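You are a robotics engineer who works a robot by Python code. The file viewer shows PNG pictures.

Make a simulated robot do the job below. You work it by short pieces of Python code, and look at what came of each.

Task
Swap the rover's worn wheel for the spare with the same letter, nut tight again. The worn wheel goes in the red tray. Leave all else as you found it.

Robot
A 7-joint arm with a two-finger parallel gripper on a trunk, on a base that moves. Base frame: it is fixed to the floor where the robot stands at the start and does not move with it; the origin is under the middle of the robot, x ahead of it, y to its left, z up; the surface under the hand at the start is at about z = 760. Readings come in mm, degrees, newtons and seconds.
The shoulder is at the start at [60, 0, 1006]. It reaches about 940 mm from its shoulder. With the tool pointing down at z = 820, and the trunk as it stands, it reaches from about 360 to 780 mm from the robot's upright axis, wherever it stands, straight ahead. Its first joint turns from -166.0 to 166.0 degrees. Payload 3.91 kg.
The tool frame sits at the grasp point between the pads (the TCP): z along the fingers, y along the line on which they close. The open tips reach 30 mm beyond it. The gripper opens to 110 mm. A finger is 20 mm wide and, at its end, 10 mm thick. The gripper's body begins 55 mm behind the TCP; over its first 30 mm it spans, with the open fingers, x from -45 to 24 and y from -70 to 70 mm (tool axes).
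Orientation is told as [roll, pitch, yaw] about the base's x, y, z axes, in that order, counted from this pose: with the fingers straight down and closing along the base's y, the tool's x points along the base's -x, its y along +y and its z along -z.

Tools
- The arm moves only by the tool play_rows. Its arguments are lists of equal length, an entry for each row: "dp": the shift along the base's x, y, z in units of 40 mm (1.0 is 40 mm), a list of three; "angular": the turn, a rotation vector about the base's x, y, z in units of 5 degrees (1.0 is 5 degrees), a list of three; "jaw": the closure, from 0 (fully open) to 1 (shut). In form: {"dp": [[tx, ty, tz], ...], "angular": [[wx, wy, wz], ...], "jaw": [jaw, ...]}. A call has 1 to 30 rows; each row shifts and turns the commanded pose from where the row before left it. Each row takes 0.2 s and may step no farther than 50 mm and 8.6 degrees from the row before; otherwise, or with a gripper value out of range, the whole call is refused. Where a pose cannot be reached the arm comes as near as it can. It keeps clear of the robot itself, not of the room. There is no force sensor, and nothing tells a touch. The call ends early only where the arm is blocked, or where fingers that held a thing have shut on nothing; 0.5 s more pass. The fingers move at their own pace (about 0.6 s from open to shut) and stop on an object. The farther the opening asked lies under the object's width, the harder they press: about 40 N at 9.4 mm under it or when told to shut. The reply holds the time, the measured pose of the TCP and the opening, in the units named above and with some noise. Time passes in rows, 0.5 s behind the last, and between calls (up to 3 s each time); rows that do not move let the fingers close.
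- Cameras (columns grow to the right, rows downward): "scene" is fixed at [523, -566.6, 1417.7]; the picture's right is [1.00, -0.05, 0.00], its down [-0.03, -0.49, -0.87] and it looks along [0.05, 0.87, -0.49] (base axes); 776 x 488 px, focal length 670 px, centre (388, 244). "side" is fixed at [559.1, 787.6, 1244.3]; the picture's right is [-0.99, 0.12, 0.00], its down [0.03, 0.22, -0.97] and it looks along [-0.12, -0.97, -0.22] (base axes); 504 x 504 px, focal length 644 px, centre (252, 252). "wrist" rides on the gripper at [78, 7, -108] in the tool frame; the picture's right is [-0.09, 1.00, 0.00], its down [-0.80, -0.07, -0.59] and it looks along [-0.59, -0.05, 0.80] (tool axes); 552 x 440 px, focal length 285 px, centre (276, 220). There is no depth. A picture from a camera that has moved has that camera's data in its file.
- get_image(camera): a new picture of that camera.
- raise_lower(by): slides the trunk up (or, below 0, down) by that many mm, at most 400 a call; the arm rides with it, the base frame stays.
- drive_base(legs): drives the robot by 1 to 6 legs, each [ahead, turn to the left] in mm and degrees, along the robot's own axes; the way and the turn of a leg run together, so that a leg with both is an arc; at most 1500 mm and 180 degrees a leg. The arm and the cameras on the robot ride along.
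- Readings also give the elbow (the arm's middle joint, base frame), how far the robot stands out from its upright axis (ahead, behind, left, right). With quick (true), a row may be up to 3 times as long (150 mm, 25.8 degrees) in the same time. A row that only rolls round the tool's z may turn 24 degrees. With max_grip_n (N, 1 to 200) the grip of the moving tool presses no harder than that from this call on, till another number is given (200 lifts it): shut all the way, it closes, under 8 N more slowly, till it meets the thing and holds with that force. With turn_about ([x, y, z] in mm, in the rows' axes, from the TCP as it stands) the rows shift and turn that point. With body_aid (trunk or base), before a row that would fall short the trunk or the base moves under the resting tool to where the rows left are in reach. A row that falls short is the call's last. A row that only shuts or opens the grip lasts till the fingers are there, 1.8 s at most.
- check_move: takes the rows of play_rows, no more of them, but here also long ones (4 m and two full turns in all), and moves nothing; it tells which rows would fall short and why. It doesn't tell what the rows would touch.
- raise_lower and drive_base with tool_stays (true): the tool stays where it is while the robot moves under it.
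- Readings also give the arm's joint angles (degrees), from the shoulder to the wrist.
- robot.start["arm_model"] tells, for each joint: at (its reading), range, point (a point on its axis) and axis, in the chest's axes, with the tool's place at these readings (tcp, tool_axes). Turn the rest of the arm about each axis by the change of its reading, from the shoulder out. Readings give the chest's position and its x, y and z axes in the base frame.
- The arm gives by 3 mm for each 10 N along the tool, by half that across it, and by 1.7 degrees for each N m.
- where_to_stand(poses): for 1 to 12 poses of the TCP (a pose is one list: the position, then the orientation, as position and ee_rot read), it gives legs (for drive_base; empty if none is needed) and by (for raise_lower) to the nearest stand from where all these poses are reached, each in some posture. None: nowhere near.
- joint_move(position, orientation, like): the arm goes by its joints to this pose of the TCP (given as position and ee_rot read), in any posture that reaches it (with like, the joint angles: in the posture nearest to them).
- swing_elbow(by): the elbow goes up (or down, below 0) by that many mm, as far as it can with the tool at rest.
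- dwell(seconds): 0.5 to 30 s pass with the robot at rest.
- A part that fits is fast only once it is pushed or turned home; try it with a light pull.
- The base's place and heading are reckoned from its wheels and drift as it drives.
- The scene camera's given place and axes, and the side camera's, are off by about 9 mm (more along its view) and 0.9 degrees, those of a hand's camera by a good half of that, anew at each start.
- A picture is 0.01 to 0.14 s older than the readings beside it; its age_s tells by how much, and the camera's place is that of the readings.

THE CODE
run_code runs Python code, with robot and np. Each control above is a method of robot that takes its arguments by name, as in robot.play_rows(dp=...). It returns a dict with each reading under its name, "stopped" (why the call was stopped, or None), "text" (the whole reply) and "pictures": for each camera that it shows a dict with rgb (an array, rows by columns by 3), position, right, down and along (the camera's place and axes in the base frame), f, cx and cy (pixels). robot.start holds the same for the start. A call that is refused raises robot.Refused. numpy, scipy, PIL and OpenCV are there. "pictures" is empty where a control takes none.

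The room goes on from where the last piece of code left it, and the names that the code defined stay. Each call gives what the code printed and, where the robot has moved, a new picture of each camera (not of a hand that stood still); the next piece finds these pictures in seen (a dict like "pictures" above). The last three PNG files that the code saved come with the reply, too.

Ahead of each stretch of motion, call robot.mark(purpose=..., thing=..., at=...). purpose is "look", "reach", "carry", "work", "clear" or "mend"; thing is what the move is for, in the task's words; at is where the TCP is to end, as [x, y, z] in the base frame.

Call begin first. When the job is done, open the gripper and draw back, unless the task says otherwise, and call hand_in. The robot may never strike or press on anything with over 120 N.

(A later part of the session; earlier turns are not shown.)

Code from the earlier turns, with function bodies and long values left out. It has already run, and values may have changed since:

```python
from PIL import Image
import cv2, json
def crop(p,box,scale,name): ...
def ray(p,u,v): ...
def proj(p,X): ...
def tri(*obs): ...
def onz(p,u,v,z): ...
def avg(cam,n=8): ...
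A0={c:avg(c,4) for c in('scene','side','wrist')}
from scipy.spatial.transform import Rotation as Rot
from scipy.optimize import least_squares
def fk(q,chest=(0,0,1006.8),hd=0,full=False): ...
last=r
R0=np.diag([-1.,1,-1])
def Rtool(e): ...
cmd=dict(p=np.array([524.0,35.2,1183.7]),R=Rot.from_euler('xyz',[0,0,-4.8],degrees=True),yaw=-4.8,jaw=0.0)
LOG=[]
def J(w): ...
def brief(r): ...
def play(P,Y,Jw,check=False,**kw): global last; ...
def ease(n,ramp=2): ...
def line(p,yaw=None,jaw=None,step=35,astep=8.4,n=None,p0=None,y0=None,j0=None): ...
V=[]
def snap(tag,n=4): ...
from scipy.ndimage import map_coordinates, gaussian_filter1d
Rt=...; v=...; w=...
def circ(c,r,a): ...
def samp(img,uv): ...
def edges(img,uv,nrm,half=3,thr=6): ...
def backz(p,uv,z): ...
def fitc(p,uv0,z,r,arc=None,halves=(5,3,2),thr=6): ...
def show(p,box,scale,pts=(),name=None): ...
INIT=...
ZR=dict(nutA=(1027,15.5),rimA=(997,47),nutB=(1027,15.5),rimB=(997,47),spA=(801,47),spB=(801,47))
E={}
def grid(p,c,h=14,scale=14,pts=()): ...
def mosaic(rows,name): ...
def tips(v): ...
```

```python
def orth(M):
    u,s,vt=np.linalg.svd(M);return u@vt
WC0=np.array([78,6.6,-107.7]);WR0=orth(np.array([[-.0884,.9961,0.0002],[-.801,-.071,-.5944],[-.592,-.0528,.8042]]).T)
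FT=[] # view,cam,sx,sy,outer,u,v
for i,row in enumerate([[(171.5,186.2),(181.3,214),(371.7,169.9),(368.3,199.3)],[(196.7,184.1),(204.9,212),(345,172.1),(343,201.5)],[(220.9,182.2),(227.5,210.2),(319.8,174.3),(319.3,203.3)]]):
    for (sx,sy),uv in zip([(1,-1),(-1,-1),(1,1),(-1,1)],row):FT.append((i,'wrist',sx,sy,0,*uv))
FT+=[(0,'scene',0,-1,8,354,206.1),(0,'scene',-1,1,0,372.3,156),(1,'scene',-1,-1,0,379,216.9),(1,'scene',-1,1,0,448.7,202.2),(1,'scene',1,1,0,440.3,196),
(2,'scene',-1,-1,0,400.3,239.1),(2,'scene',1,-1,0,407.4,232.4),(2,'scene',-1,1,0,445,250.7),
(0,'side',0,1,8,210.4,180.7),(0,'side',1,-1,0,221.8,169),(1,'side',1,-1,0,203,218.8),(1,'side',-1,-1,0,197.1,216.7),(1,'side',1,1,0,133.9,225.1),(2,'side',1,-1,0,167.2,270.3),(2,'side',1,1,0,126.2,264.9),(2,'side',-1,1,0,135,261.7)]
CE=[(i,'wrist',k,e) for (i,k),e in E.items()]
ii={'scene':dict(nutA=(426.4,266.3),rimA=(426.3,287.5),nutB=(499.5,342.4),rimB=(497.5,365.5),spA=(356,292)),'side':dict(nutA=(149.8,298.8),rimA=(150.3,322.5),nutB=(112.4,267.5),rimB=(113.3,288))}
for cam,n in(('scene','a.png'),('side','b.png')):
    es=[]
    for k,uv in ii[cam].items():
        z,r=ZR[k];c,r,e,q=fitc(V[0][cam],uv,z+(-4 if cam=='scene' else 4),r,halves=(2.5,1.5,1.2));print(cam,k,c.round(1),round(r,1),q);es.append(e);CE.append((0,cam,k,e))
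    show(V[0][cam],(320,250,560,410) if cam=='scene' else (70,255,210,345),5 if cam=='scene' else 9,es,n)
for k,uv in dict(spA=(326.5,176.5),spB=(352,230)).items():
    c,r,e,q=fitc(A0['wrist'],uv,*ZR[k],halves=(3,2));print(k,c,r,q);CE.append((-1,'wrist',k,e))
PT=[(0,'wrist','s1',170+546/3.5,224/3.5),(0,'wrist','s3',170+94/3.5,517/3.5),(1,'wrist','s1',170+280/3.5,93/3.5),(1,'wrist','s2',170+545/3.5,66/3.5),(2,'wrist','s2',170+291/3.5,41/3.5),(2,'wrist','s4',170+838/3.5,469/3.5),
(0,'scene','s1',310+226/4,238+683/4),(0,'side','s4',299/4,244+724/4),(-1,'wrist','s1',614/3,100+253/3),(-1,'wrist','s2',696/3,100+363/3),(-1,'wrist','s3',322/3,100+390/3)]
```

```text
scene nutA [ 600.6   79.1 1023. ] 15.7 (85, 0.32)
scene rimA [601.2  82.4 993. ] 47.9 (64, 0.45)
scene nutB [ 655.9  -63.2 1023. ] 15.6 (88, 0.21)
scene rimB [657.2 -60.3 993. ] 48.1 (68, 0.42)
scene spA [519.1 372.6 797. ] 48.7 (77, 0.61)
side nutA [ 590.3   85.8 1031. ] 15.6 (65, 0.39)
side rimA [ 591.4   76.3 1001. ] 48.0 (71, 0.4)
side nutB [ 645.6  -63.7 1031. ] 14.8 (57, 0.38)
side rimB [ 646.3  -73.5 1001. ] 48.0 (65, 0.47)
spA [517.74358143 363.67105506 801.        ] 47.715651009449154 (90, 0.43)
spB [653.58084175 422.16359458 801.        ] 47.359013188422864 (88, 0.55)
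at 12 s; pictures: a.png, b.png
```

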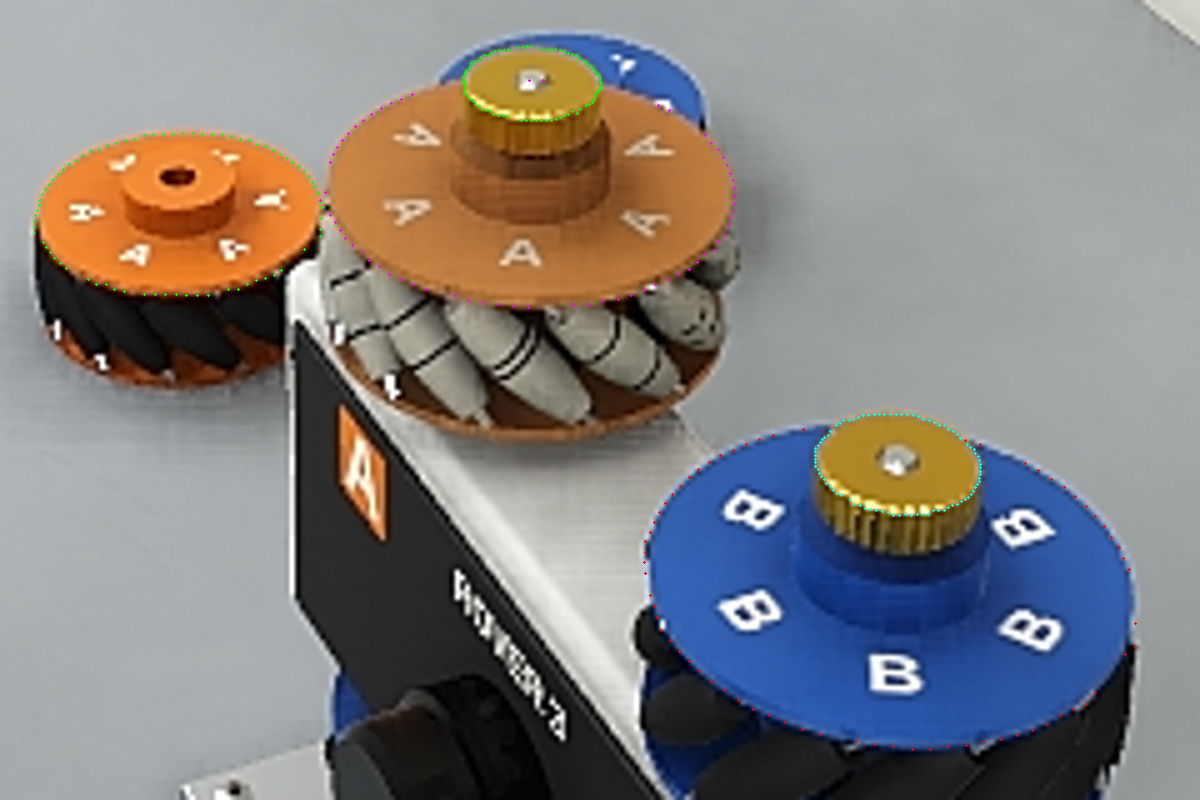

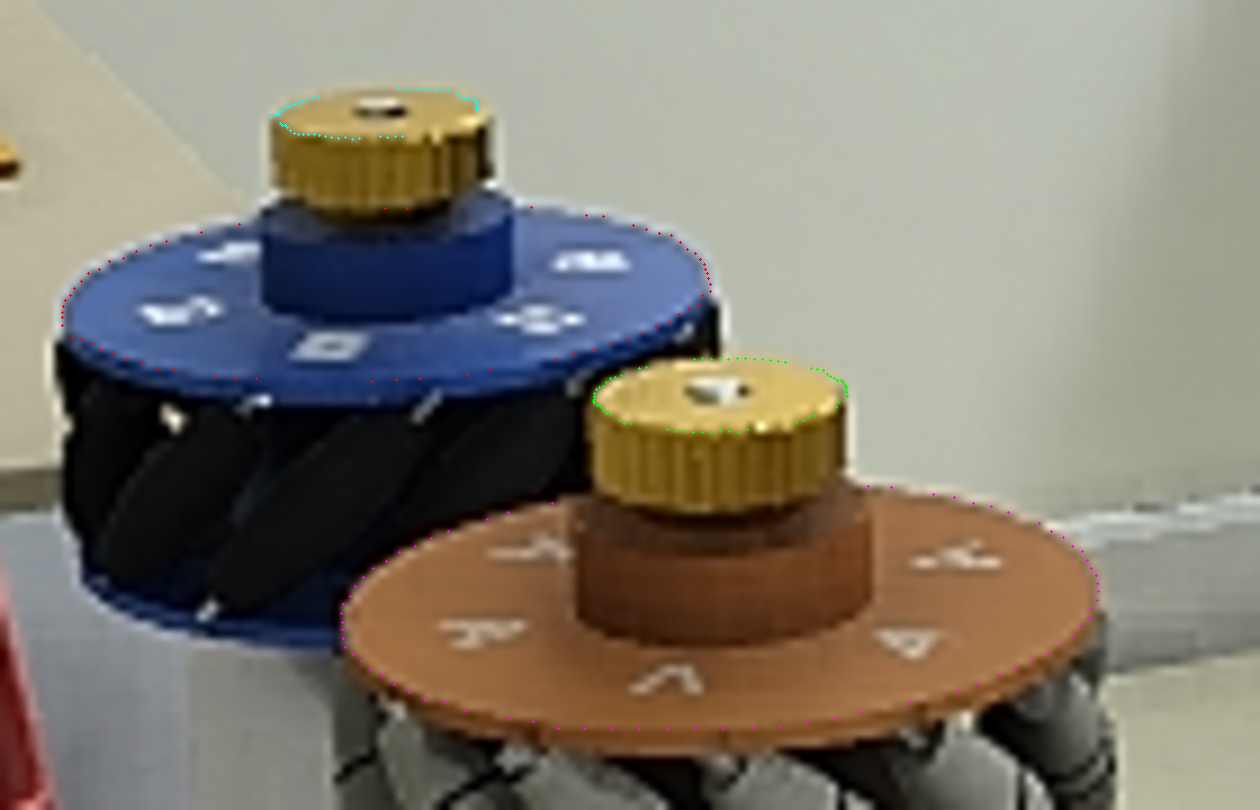

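```python
class Par:
    def __init__(s):s.d={};s.x=[];s.m=[];s.sg=[]
    def add(s,k,v,sig):
        v=np.atleast_1d(np.array(v,float));s.d[k]=slice(len(s.x),len(s.x)+len(v));s.x+=list(v);s.sg+=list(np.broadcast_to(sig,v.shape))
def rv(d):return Rot.from_rotvec(np.radians(d)).as_matrix()
def mkcam(p,o,R):
    q=dict(p);q.update(position=o,right=R[:,0],down=R[:,1],along=R[:,2]);return q
def camR(p):return orth(np.array([p['right'],p['down'],p['along']]).T)
RF={c:camR(A0[c]) for c in('scene','side')}
def tpose(g,i):
    if i==-1:p0=np.array([328.4,282.6,1184]);y=0.1
    else:p0=V[i]['cmd'];y=V[i]['yaw']
    d=g('T%d'%i);return p0+d[:3],rv(d[3:])@Rtool([0,0,y])
def getcam(g,i,cam):
    if cam=='wrist':
        p,R=tpose(g,i);d=g('wrist');return mkcam((A0 if i==-1 else V[i])['wrist'],p+R@(WC0+d[:3]),R@rv(d[3:])@WR0)
    d=g(cam);return mkcam((A0 if i==-1 else V[i])[cam],A0[cam]['position']+RF[cam]@d[:3],rv(d[3:])@RF[cam])
def cres(p,e,c,r,t=0):
    X=backz(p,e,c[2]);a=np.arctan2(X[:,1]-c[1],X[:,0]-c[0]);Q=circ(c,r,a)
    if t:
        near=((p['position']-Q)[:,:2]*np.stack([np.cos(a),np.sin(a)],1)).sum(1)>0
        X2=backz(p,e,c[2]-t);a=np.where(near,np.arctan2(X2[:,1]-c[1],X2[:,0]-c[0]),a);Q=circ(c,r,a);Q[near,2]-=t
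    uv=proj(p,Q);tg=proj(p,Q+.1*np.stack([-np.sin(a),np.cos(a),0*a],1))-uv;tg/=np.linalg.norm(tg,axis=1)[:,None]
    d=e-uv;return d[:,0]*tg[:,1]-d[:,1]*tg[:,0]
def cdef(g,k):
    if k[:3]=='nut':return np.r_[g(k[3]),g('znut')],g('rnut')[0],0
    if k[:3]=='rim':return np.r_[g(k[3]),g('zrim')],g('rrim')[0],g('t')[0]
    if k[:2]=='sp':return np.r_[g(k),g('zsp')],g('rrim')[0],g('t')[0]
EXTRA={}
def BA():
    P=Par();P.add('wrist',np.zeros(6),[3,3,3,.4,.4,.4])
    for c in('scene','side'):P.add(c,np.zeros(6),[8,8,12,.7,.7,.7])
    P.add('T-1',np.zeros(6),[6,6,.7,.15,.15,.8])
    used=sorted({o[0] for o in CE+PT+FT if o[0]>=0})
    for i in used:
        v=V[i];dy=(v['rot'][2]-v['yaw']+180)%360-180
        P.add('T%d'%i,np.r_[(v['pos']-v['cmd'])*.35,v['rot'][0]*.4,v['rot'][1]*.4,dy*.4],[.8,.8,.6,.12,.12,.15] if i==0 else [.45,.45,.45,.1,.1,.15]);P.add('w%d'%i,v['w'],.2)
    for k,v,s in[('A',[595,80],50),('B',[650,-60],50),('znut',1024,50),('zrim',993,50),('rnut',15.5,5),('rrim',47,5),('t',2.5,.5),('spA',[518,362],50),('spB',[653,420],50),('zsp',800,50),('hw',9,1),('tipz',30,.3),('gap',0,.5),('s1',[530,116],50),('s2',[629,156],50),('s3',[630,-140],50),('s4',[728,-100],50),('zs',768,20)]+[(k,*v) for k,v in EXTRA.items()]:P.add(k,v,s)
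    x0=np.array(P.x);sg=np.array(P.sg)
    def res(x,rep=False):
        g=lambda k:x[P.d[k]];out=[(x-x0)/sg];C={}
        def cm(i,c):
            if(i,c)not in C:C[i,c]=getcam(g,i,c)
            return C[i,c]
        for i,c,sx,sy,o,u,v in FT:
            p,R=tpose(g,i);X=p+R@[sx*g('hw')[0],sy*(g('w%d'%i)[0]/2+o+g('gap')[0]),g('tipz')[0]];d=proj(cm(i,c),X)-[u,v];out.append(d/(.8 if o else .35))
            if rep and abs(d).max()>.6:print('tip',i,c,sx,sy,d.round(2))
        for i,c,k,e in CE:
            cc,r,t=cdef(g,k);d=cres(cm(i,c),e,cc,r,0 if c=='side' else t);out.append(d/.3*np.sqrt(8/len(e)))
            if rep:print(i,c,k,d.mean().round(2),d.std().round(2),end=' | ')
        for i,c,k,u,v in PT:
            X=np.r_[g(k),g('zs')] if len(g(k))==2 else g(k);d=proj(cm(i,c),X)-[u,v];out.append(d/.5)
            if rep and abs(d).max()>.6:print('pt',i,c,k,d.round(2))
        return np.concatenate(out)
    s=least_squares(res,x0,x_scale=np.minimum(sg,2),loss='soft_l1',f_scale=2);res(s.x,True)
    sd=np.sqrt(np.diag(np.linalg.inv(s.jac.T@s.jac)));print('\ncost',s.cost)
    for k in P.d:print(k,s.x[P.d[k]].round(2),'+-',sd[P.d[k]].round(2))
    return {k:s.x[P.d[k]] for k in P.d}
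G=BA()
```

```text
0 wrist nutA -0.12 0.22 | 0 wrist rimA 0.07 0.26 | 0 wrist nutB -0.33 0.13 | 0 wrist rimB -0.08 0.27 | 0 wrist spA -0.03 0.19 | 0 wrist spB 0.06 0.25 | 1 wrist nutA -0.22 0.26 | 1 wrist rimA 0.05 0.32 | 1 wrist nutB -0.15 0.24 | 1 wrist rimB -0.1 0.28 | 2 wrist nutA 0.25 0.37 | 2 wrist rimA 0.04 0.3 | 2 wrist nutB 0.3 0.3 | 2 wrist rimB 0.39 0.49 | 0 scene nutA -0.13 0.19 | 0 scene rimA -0.15 0.27 | 0 scene nutB -0.02 0.2 | 0 scene rimB -0.21 0.27 | 0 scene spA -0.14 0.23 | 0 side nutA 0.07 0.26 | 0 side rimA -0.06 0.15 | 0 side nutB 0.32 0.34 | 0 side rimB -0.0 0.19 | -1 wrist spA -0.14 0.15 | -1 wrist spB 0.08 0.17 | pt 1 wrist s1 [-0.62  0.02]
pt 1 wrist s2 [ 0.44 -0.61]

cost 130.6360084165692
wrist [ 5.72  3.69 -2.81 -0.    0.08  0.16] +- [0.42 0.29 0.67 0.08 0.09 0.09]
scene [ 2.35  2.41 -0.94  0.14  0.22  0.33] +- [1.58 1.23 3.13 0.09 0.09 0.13]
side [2.36 6.94 0.08 0.33 0.29 0.88] +- [1.89 1.02 3.32 0.07 0.09 0.14]
T-1 [ 1.77 -0.39 -0.36  0.01  0.07  0.4 ] +- [1.59 1.72 0.66 0.12 0.12 0.16]
T0 [ 0.4  -0.16 -0.21  0.05 -0.01  0.01] +- [0.44 0.42 0.39 0.08 0.09 0.1 ]
w0 [109.9] +- [0.18]
T1 [-0.19  0.26  0.09 -0.06  0.08 -0.13] +- [0.32 0.32 0.32 0.08 0.08 0.1 ]
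w1 [80.81] +- [0.16]
T2 [ 0.09  0.08  0.7  -0.05  0.04 -0.06] +- [0.33 0.32 0.37 0.08 0.1  0.1 ]
w2 [53.33] +- [0.17]
A [598.4   85.09] +- [0.34 0.34]
B [655.08 -59.08] +- [0.53 0.66]
znut [1018.54] +- [0.58]
zrim [991.71] +- [0.67]
rnut [15.68] +- [0.08]
rrim [47.19] +- [0.2]
t [2.01] +- [0.22]
spA [513.48 367.07] +- [0.86 1.41]
spB [649.78 426.36] +- [1.03 1.68]
zsp [802.06] +- [1.66]
hw [9.5] +- [0.08]
tipz [30.02] +- [0.3]
gap [0.66] +- [0.19]
s1 [525.72 120.29] +- [0.69 0.68]
s2 [623.18 159.2 ] +- [0.71 0.75]
s3 [ 624.69 -133.95] +- [1.16 1.39]
s4 [723.83 -94.27] +- [1.04 1.38]
zs [772.56] +- [1.76]
at 12 s; pictures: none, as the robot has not moved
```

```python
robot.mark(purpose="reach",thing="nut of the worn wheel",at=[598.4,85.1,1036.3])
P,Y,Jw=line([598.4,85.1,1036.3],-130,J(42),n=5)
s=np.array([.3,.75,1,1,1]);P[:,:2]=cmd['p'][:2]+np.outer(s,np.array([598.4,85.1])-cmd['p'][:2])
r=play(P,Y,[cmd['jaw']]*3+[J(42)]*2)
v=snap('at nut')
def cam(v,c,d=None):
    i=[k for k,u in enumerate(V) if u is v][0]
    return getcam(lambda k:(np.array(d,float) if d is not None and k[0]=='T' else G.get(k,np.zeros(6))),i,c)
w=cam(v,'wrist');c,rr,e,q=fitc(w,proj(w,[598.4,85.1,1018.5]),1018.5,15.7,halves=(3,2));print(c,rr,q)
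c,rr,e2,q=fitc(w,proj(w,[598.4,85.1,990]),990,47.2,arc=(100,260),halves=(3,2));print(c,rr,q)
show(w,(180,110,370,290),5,[e,e2],'a.png')
show(v['side'],(100,260,200,340),10,[],'b.png');show(v['scene'],(376,230,476,310),10,[],'c.png')
```

```text
{'stopped': None, 'time_s': 13.1, 'position': [597.8, 84.2, 1036.8], 'ee_rot': [0.1, 0.1, -130.0], 'grip_width': 42.3, 'joint angles': [-58.8, 17.6, -16.8, 98.7, 5.5, 64.5, 165.5], 'chest position': [172.7, -220.8, 1006.3]} cmd [ 598.4   85.1 1036.3] -130.0
[ 598.35644382   85.12867794 1018.5       ] 15.480881742363167 (57, 0.2)
[598.09146363  84.90661573 990.        ] 47.43076197736701 (38, 0.15)
at 13 s; pictures: scene, wrist, side, a.png, b.png, c.png
```

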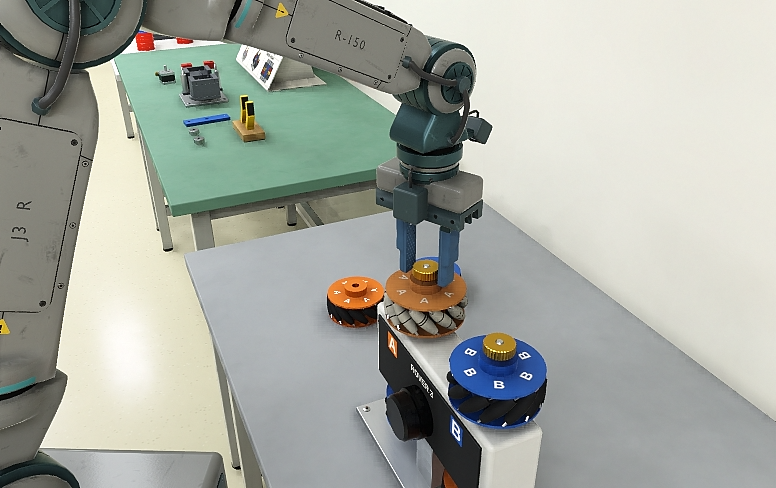

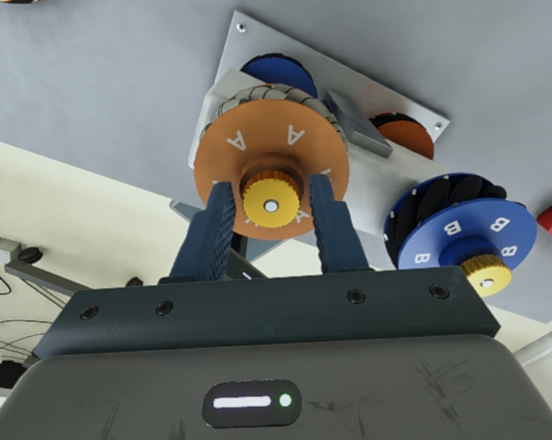

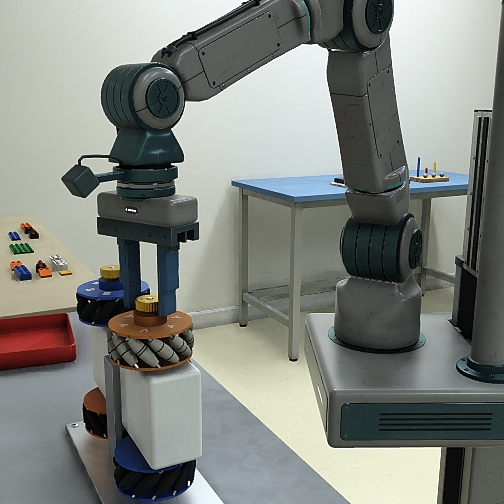

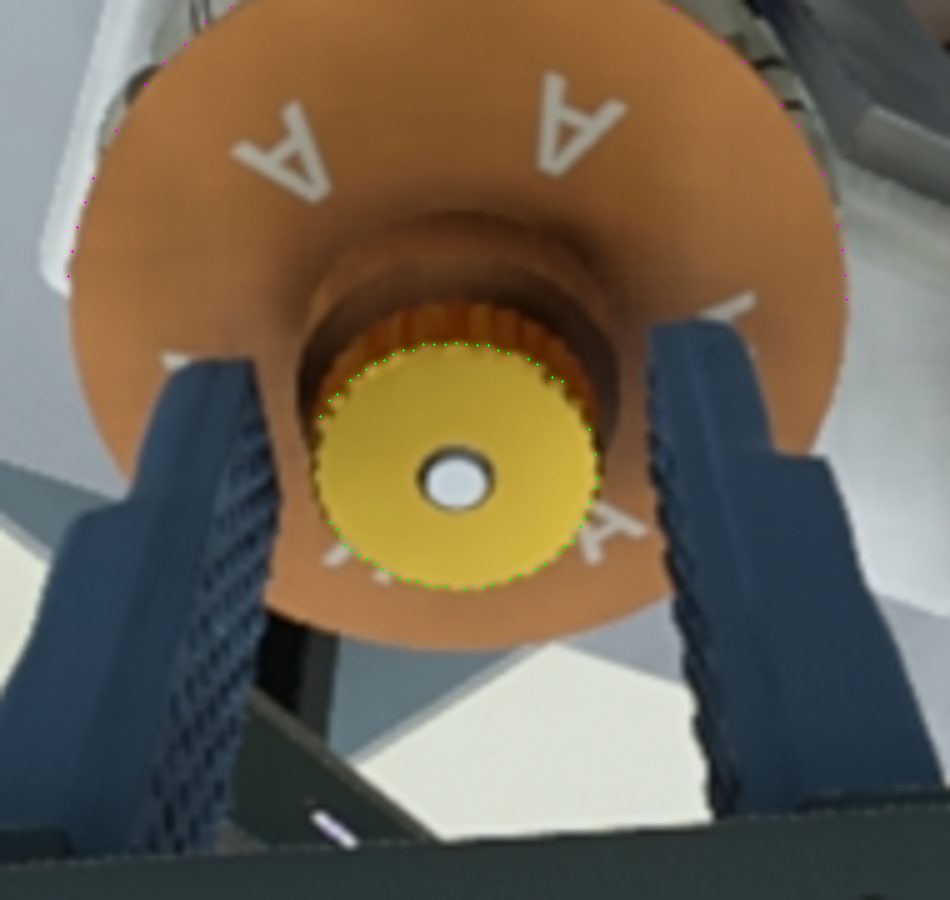

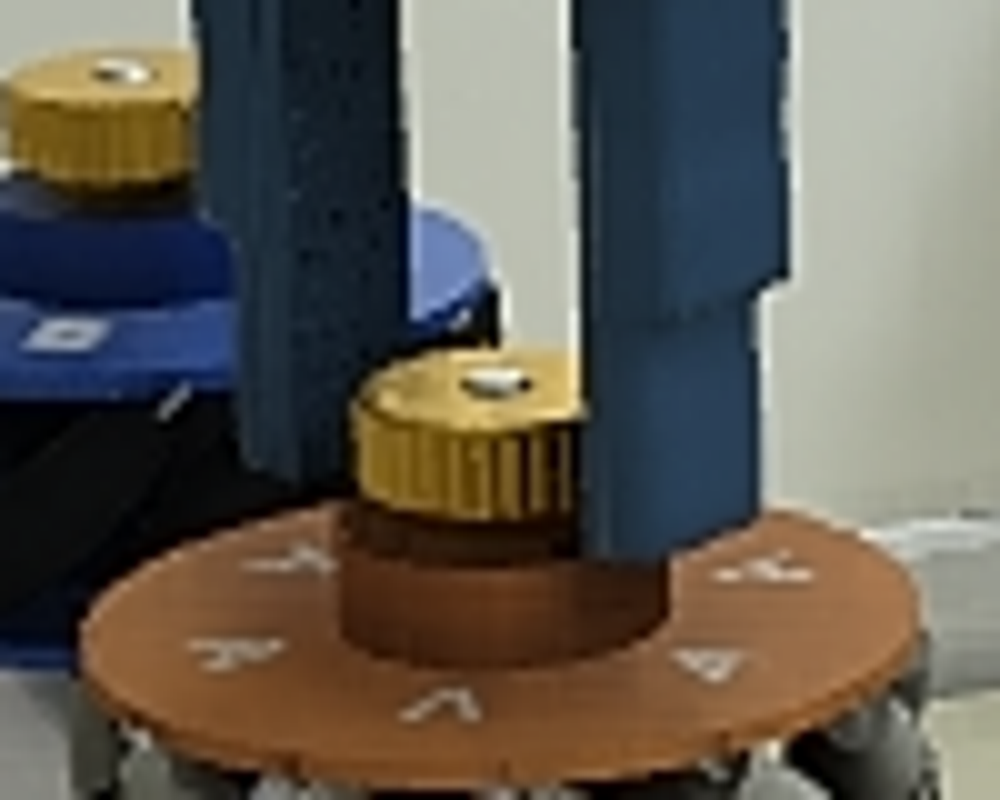

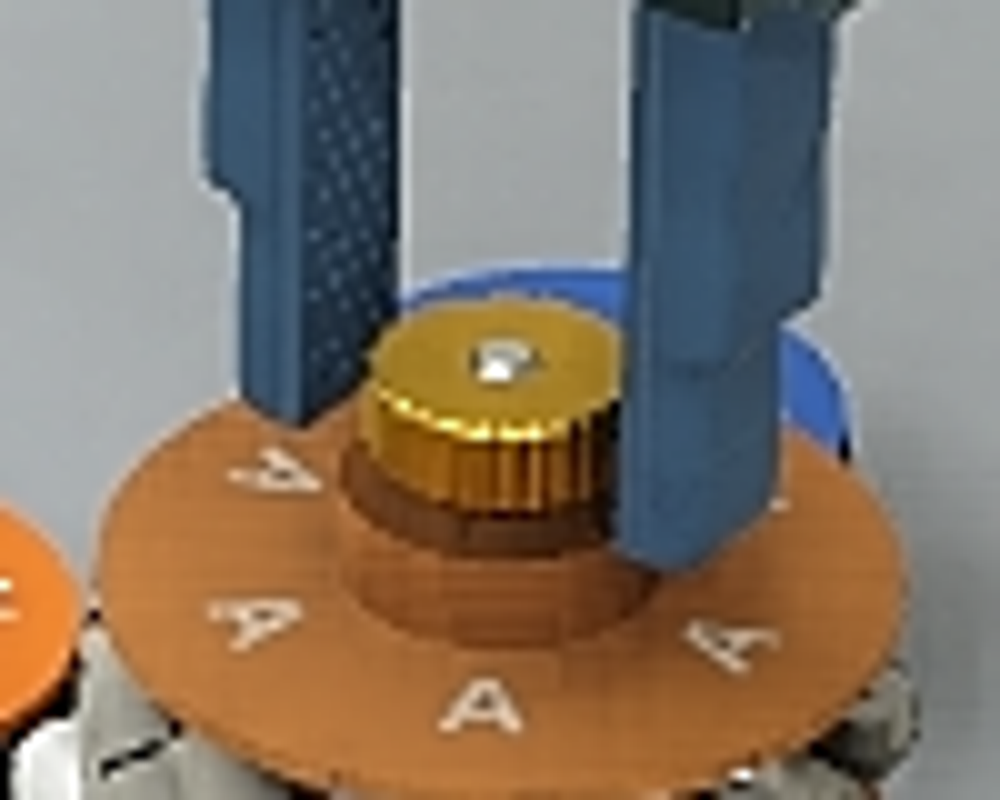

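```python
AX=np.array([598.4,85.1])
robot.mark(purpose="work",thing="nut of the worn wheel",at=[598.4,85.1,1036.3])
r=play([cmd['p']],[cmd['yaw']],[1.0])
v0=snap('nut gripped')
Y=cmd['yaw']+np.cumsum([4,8,12,18,22,22,22,12])
r=play([cmd['p']]*len(Y),Y,[1.0]*len(Y))
v=snap('120 deg')
mosaic([[show(u['wrist'],(230,160,315,245),7) for u in(v0,v)],[show(u['side'],(108,265,193,350),7) for u in(v0,v)]],'a.png')
mosaic([[show(u['scene'],(384,230,469,315),7) for u in(v0,v)]],'b.png')
```

```text
{'stopped': None, 'time_s': 13.6, 'position': [597.7, 84.2, 1037.3], 'ee_rot': [0.1, 0.1, -130.0], 'grip_width': 30.7, 'joint angles': [-58.8, 17.6, -16.9, 98.6, 5.4, 64.5, 165.6], 'chest position': [172.5, -220.9, 1006.3]} cmd [ 598.4   85.1 1036.3] -130.0
{'stopped': None, 'time_s': 15.6, 'position': [597.5, 85.3, 1036.4], 'ee_rot': [0.1, 0.1, -10.2], 'grip_width': 30.7, 'joint angles': [-45.1, 17.0, 0.0, 98.6, 0.1, 64.4, 50.2], 'chest position': [172.5, -220.9, 1006.5]} cmd [ 598.4   85.1 1036.3] -10.0
at 16 s; pictures: scene, wrist, side, a.png, b.png
```

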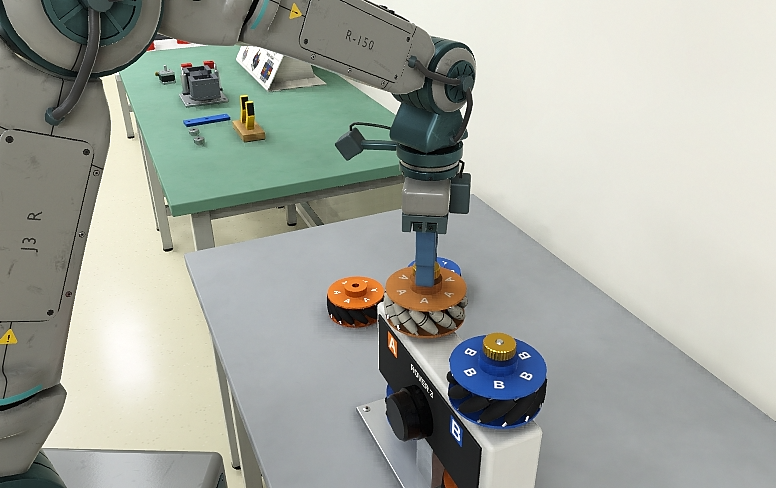

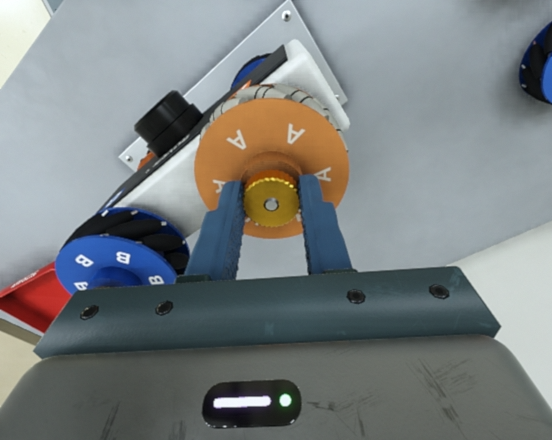

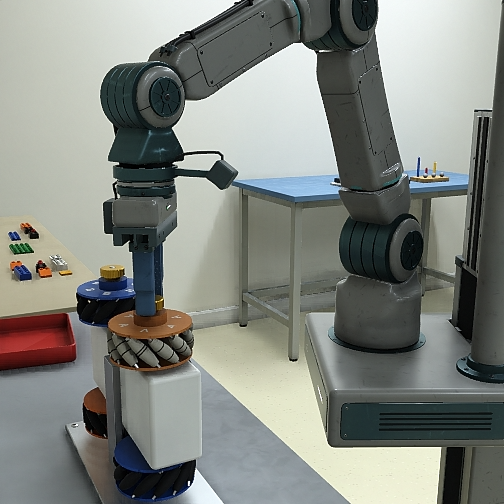

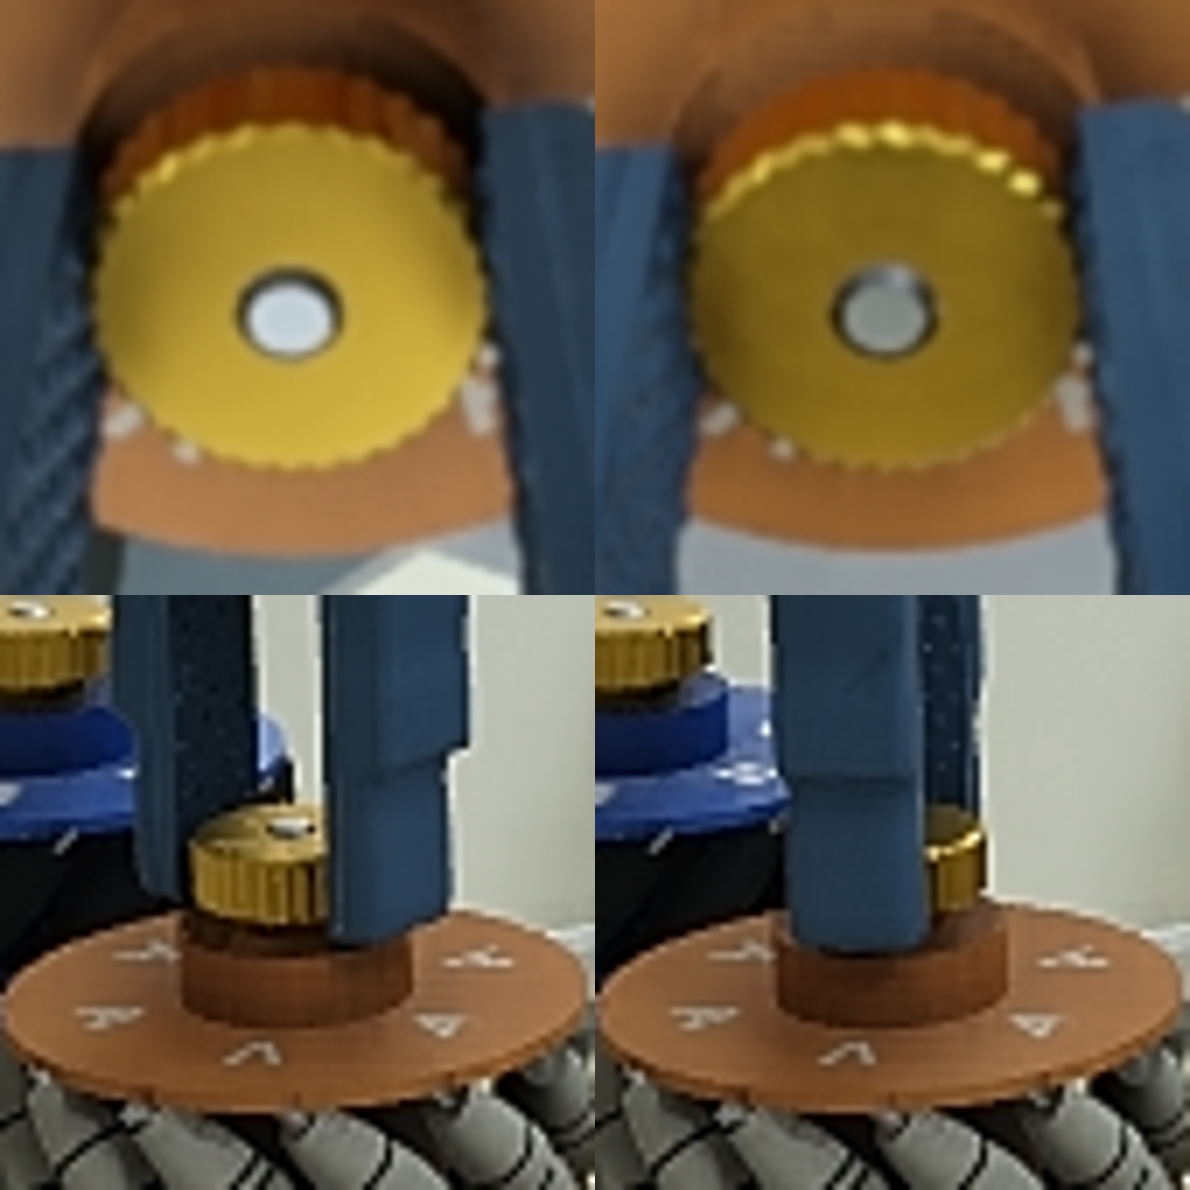

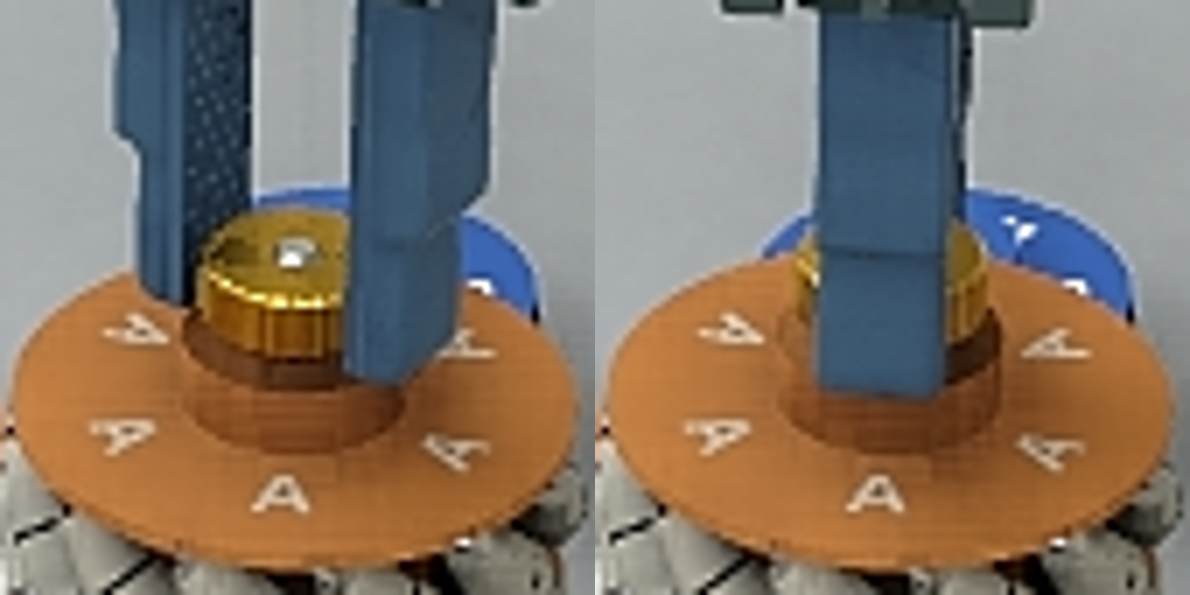

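```python
def roll(y1,z1=None,jaw=None,astep=23.5,y0=None,z0=None):
    y0=cmd['yaw'] if y0 is None else y0;z0=cmd['p'][2] if z0 is None else z0;z1=z0 if z1 is None else z1
    P,Y,_=line(np.r_[cmd['p'][:2],z1],y1,astep=astep,p0=np.r_[cmd['p'][:2],z0],y0=y0)
    return P,Y,np.full(len(Y),cmd['jaw'] if jaw is None else jaw)
def cat(*a):return tuple(np.concatenate([x[k] for x in a]) for k in range(3))
def hold(p,y,j,n=1):return np.tile(np.array(p,float),(n,1)),np.full(n,float(y)),np.full(n,float(j))
r=play(*roll(204,1038.6))
v=snap('334 deg')
def rimfit(v,c0=(598.4,85.1,991.7),r=47.19,arc=(100,260)):
    w=cam(v,'wrist');c,rr,e,q=fitc(w,proj(w,c0),c0[2],r,arc=arc,halves=(3,2))
    c2,rr,e2,q=fitc(w,proj(w,c),c0[2],rr,arc=(-20,20),halves=(3,));e=np.vstack([e,e2])
    s=least_squares(lambda x:cres(w,e,x,r,2.0),c0,loss='cauchy',f_scale=.3);return s.x.round(2),s.fun.std().round(2)
for u in V[3:]:print(u['tag'],u['cmd'],rimfit(u))
mosaic([[show(u['wrist'],(230,160,315,245),7) for u in(v0,v)],[show(u['side'],(108,265,193,350),7) for u in(v0,v)]],'a.png')
```

```text
{'stopped': None, 'time_s': 18.4, 'position': [597.9, 84.6, 1037.1], 'ee_rot': [0.2, 0.0, -155.7], 'grip_width': 30.7, 'joint angles': [-17.3, 19.8, 35.2, 98.4, -12.5, 65.7, -153.0], 'chest position': [172.6, -220.9, 1006.1]} cmd [ 598.4   85.1 1038.6] 204.0
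at nut [ 598.4   85.1 1036.3] (array([598.28,  85.12, 992.3 ]), np.float64(0.3))
nut gripped [ 598.4   85.1 1036.3] (array([598.37,  85.25, 991.7 ]), np.float64(0.35))
120 deg [ 598.4   85.1 1036.3] (array([598.34,  85.14, 990.89]), np.float64(0.31))
334 deg [ 598.4   85.1 1038.6] (array([598.41,  85.31, 993.  ]), np.float64(0.36))
at 18 s; pictures: scene, wrist, side, a.png
```

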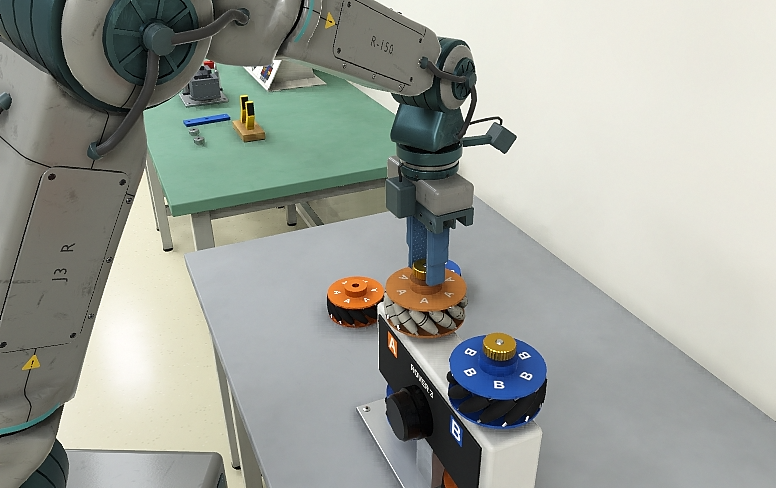

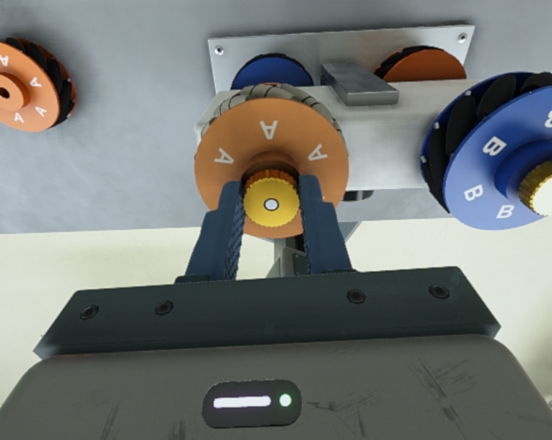

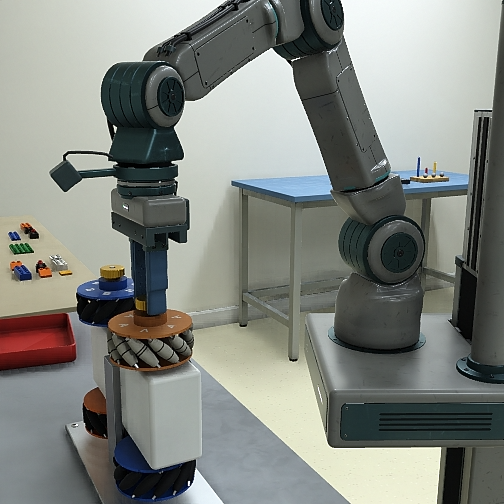

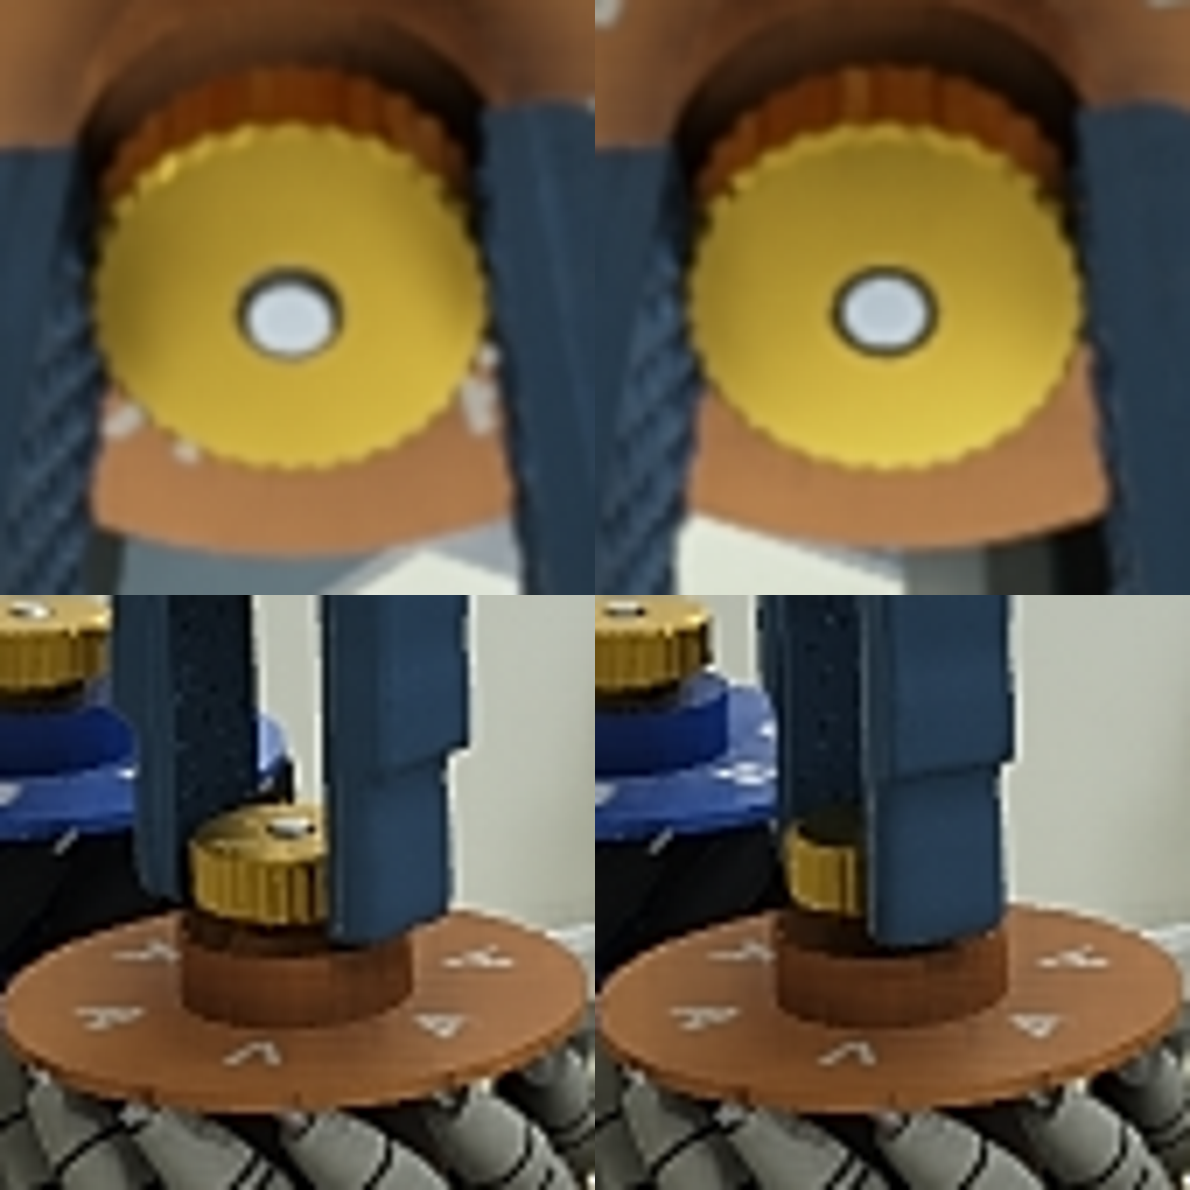

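```python
turned=334.;PITCH=1.25
def unscrew(lo=-134,hi=214,bias=1.8):
    global turned
    zg=1036.3+PITCH*turned/360
    robot.mark(purpose="work",thing="nut of the worn wheel",at=[*AX,zg])
    play(*cat(hold(cmd['p'],cmd['yaw'],J(42)),roll(lo,zg,J(42)),hold([*AX,zg],lo,J(42)),hold([*AX,zg],lo,1.0)))
    a=snap('regrip %d'%turned)
    if last['stopped']:return a,a
    turned+=hi-lo
    play(*roll(hi,1036.3+PITCH*turned/360+bias))
    b=snap('%d deg'%turned)
    for u in(a,b):f=rimfit(u);print(u['tag'],f,'hand z',round(u['cmd'][2]-(f[0][2]-991.7),2))
    mosaic([[show(u['wrist'],(230,160,315,245),7) for u in(a,b)],[show(u['side'],(108,265,193,350),7) for u in(a,b)]],'a.png')
    return a,b
a,b=unscrew()
```

```text
{'stopped': None, 'time_s': 23.2, 'position': [597.8, 84.4, 1036.6], 'ee_rot': [0.1, 0.0, -134.1], 'grip_width': 29.8, 'joint angles': [-60.9, 17.7, -19.4, 98.6, 6.3, 64.7, 168.9], 'chest position': [172.6, -221.0, 1006.4]} cmd [ 598.4    85.1  1037.46] -134.0
{'stopped': None, 'time_s': 27.0, 'position': [597.6, 85.4, 1038.5], 'ee_rot': [0.2, 0.0, -146.1], 'grip_width': 29.8, 'joint angles': [-15.7, 20.0, 37.2, 98.4, -13.2, 66.0, -162.1], 'chest position': [172.8, -220.9, 1006.1]} cmd [ 598.4    85.1  1040.47] 214.0
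regrip 334 (array([598.49,  85.36, 992.32]), np.float64(0.36)) hand z 1036.84
682 deg (array([598.5 ,  85.11, 994.02]), np.float64(0.3)) hand z 1038.15
at 27 s; pictures: scene, wrist, side, a.png
```

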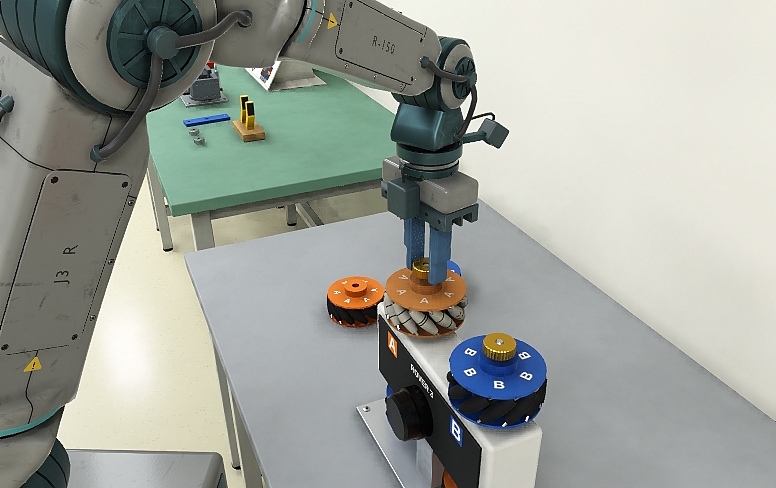

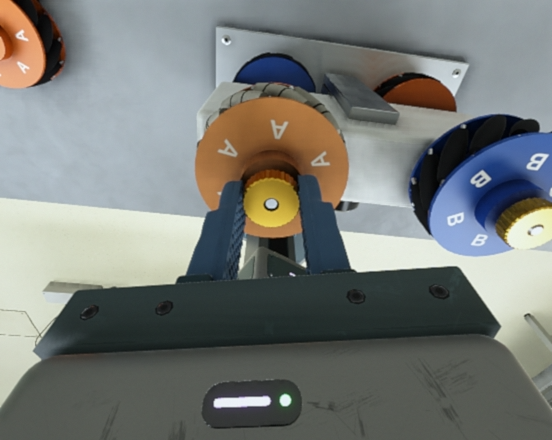

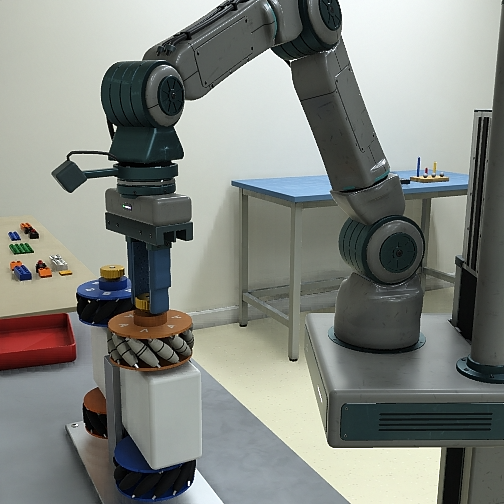

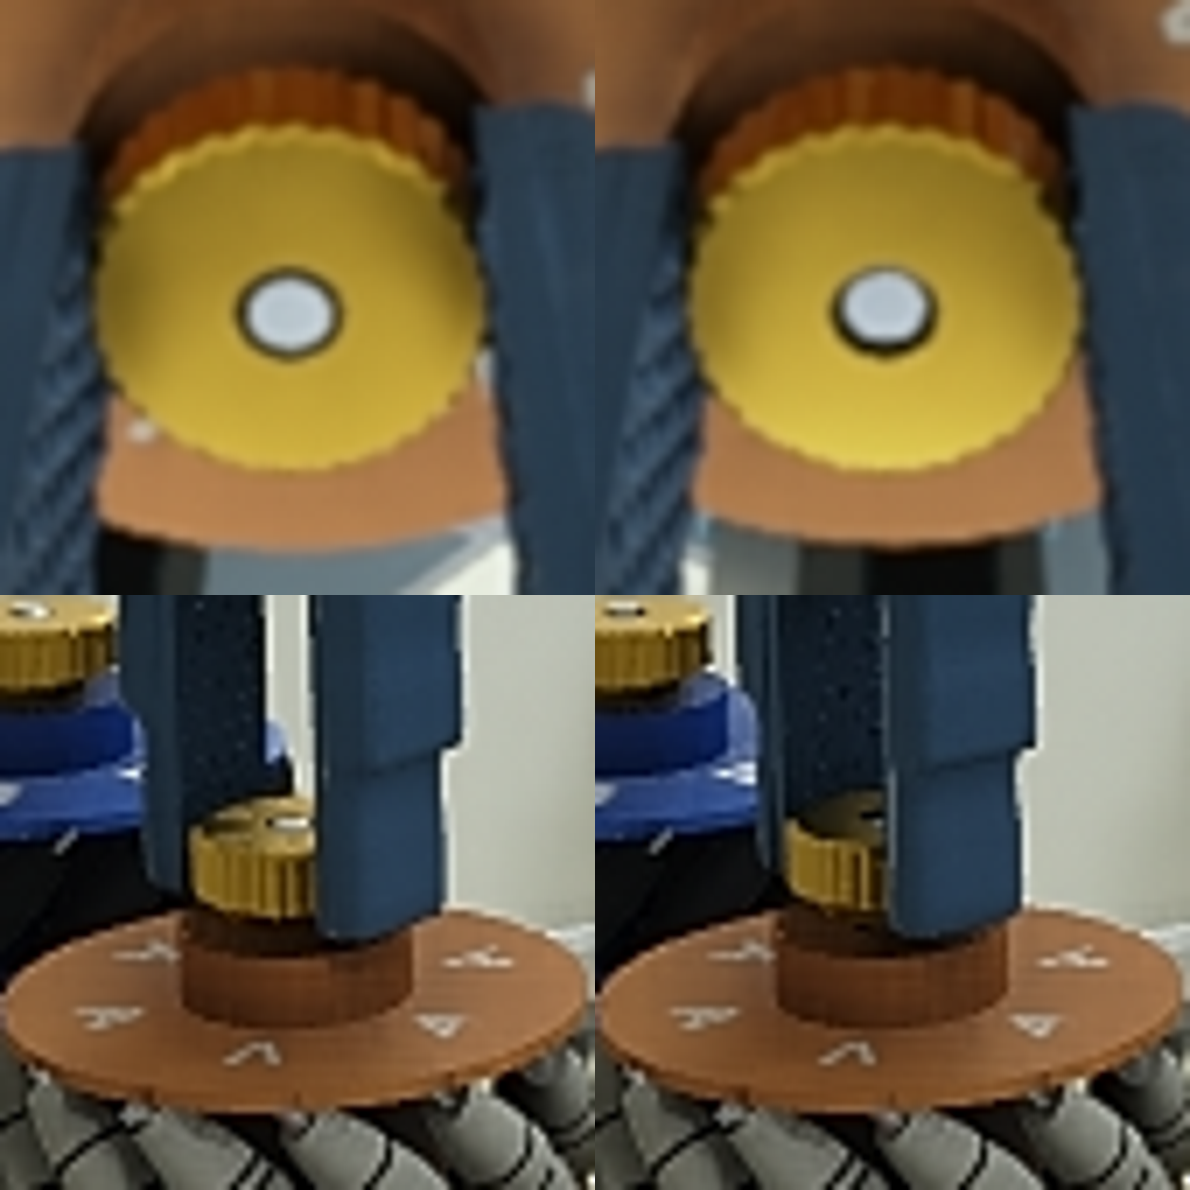

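```python
a,b=unscrew()
```

```text
{'stopped': None, 'time_s': 31.8, 'position': [598.0, 85.7, 1038.9], 'ee_rot': [0.1, 0.0, -134.3], 'grip_width': 30.6, 'joint angles': [-60.6, 17.7, -19.1, 98.2, 6.3, 65.1, 169.1], 'chest position': [172.8, -220.9, 1006.2]} cmd [ 598.4    85.1  1038.67] -134.0
{'stopped': None, 'time_s': 35.6, 'position': [598.9, 85.4, 1040.6], 'ee_rot': [0.0, -0.2, -146.0], 'grip_width': 30.6, 'joint angles': [-15.8, 20.1, 37.1, 98.1, -13.0, 66.3, -162.4], 'chest position': [172.8, -220.9, 1006.3]} cmd [ 598.4    85.1  1041.68] 214.0
regrip 682 (array([598.14,  84.88, 991.76]), np.float64(0.31)) hand z 1038.61
1030 deg (array([598.07,  84.83, 993.49]), np.float64(0.35)) hand z 1039.89
at 36 s; pictures: scene, wrist, side, a.png
```

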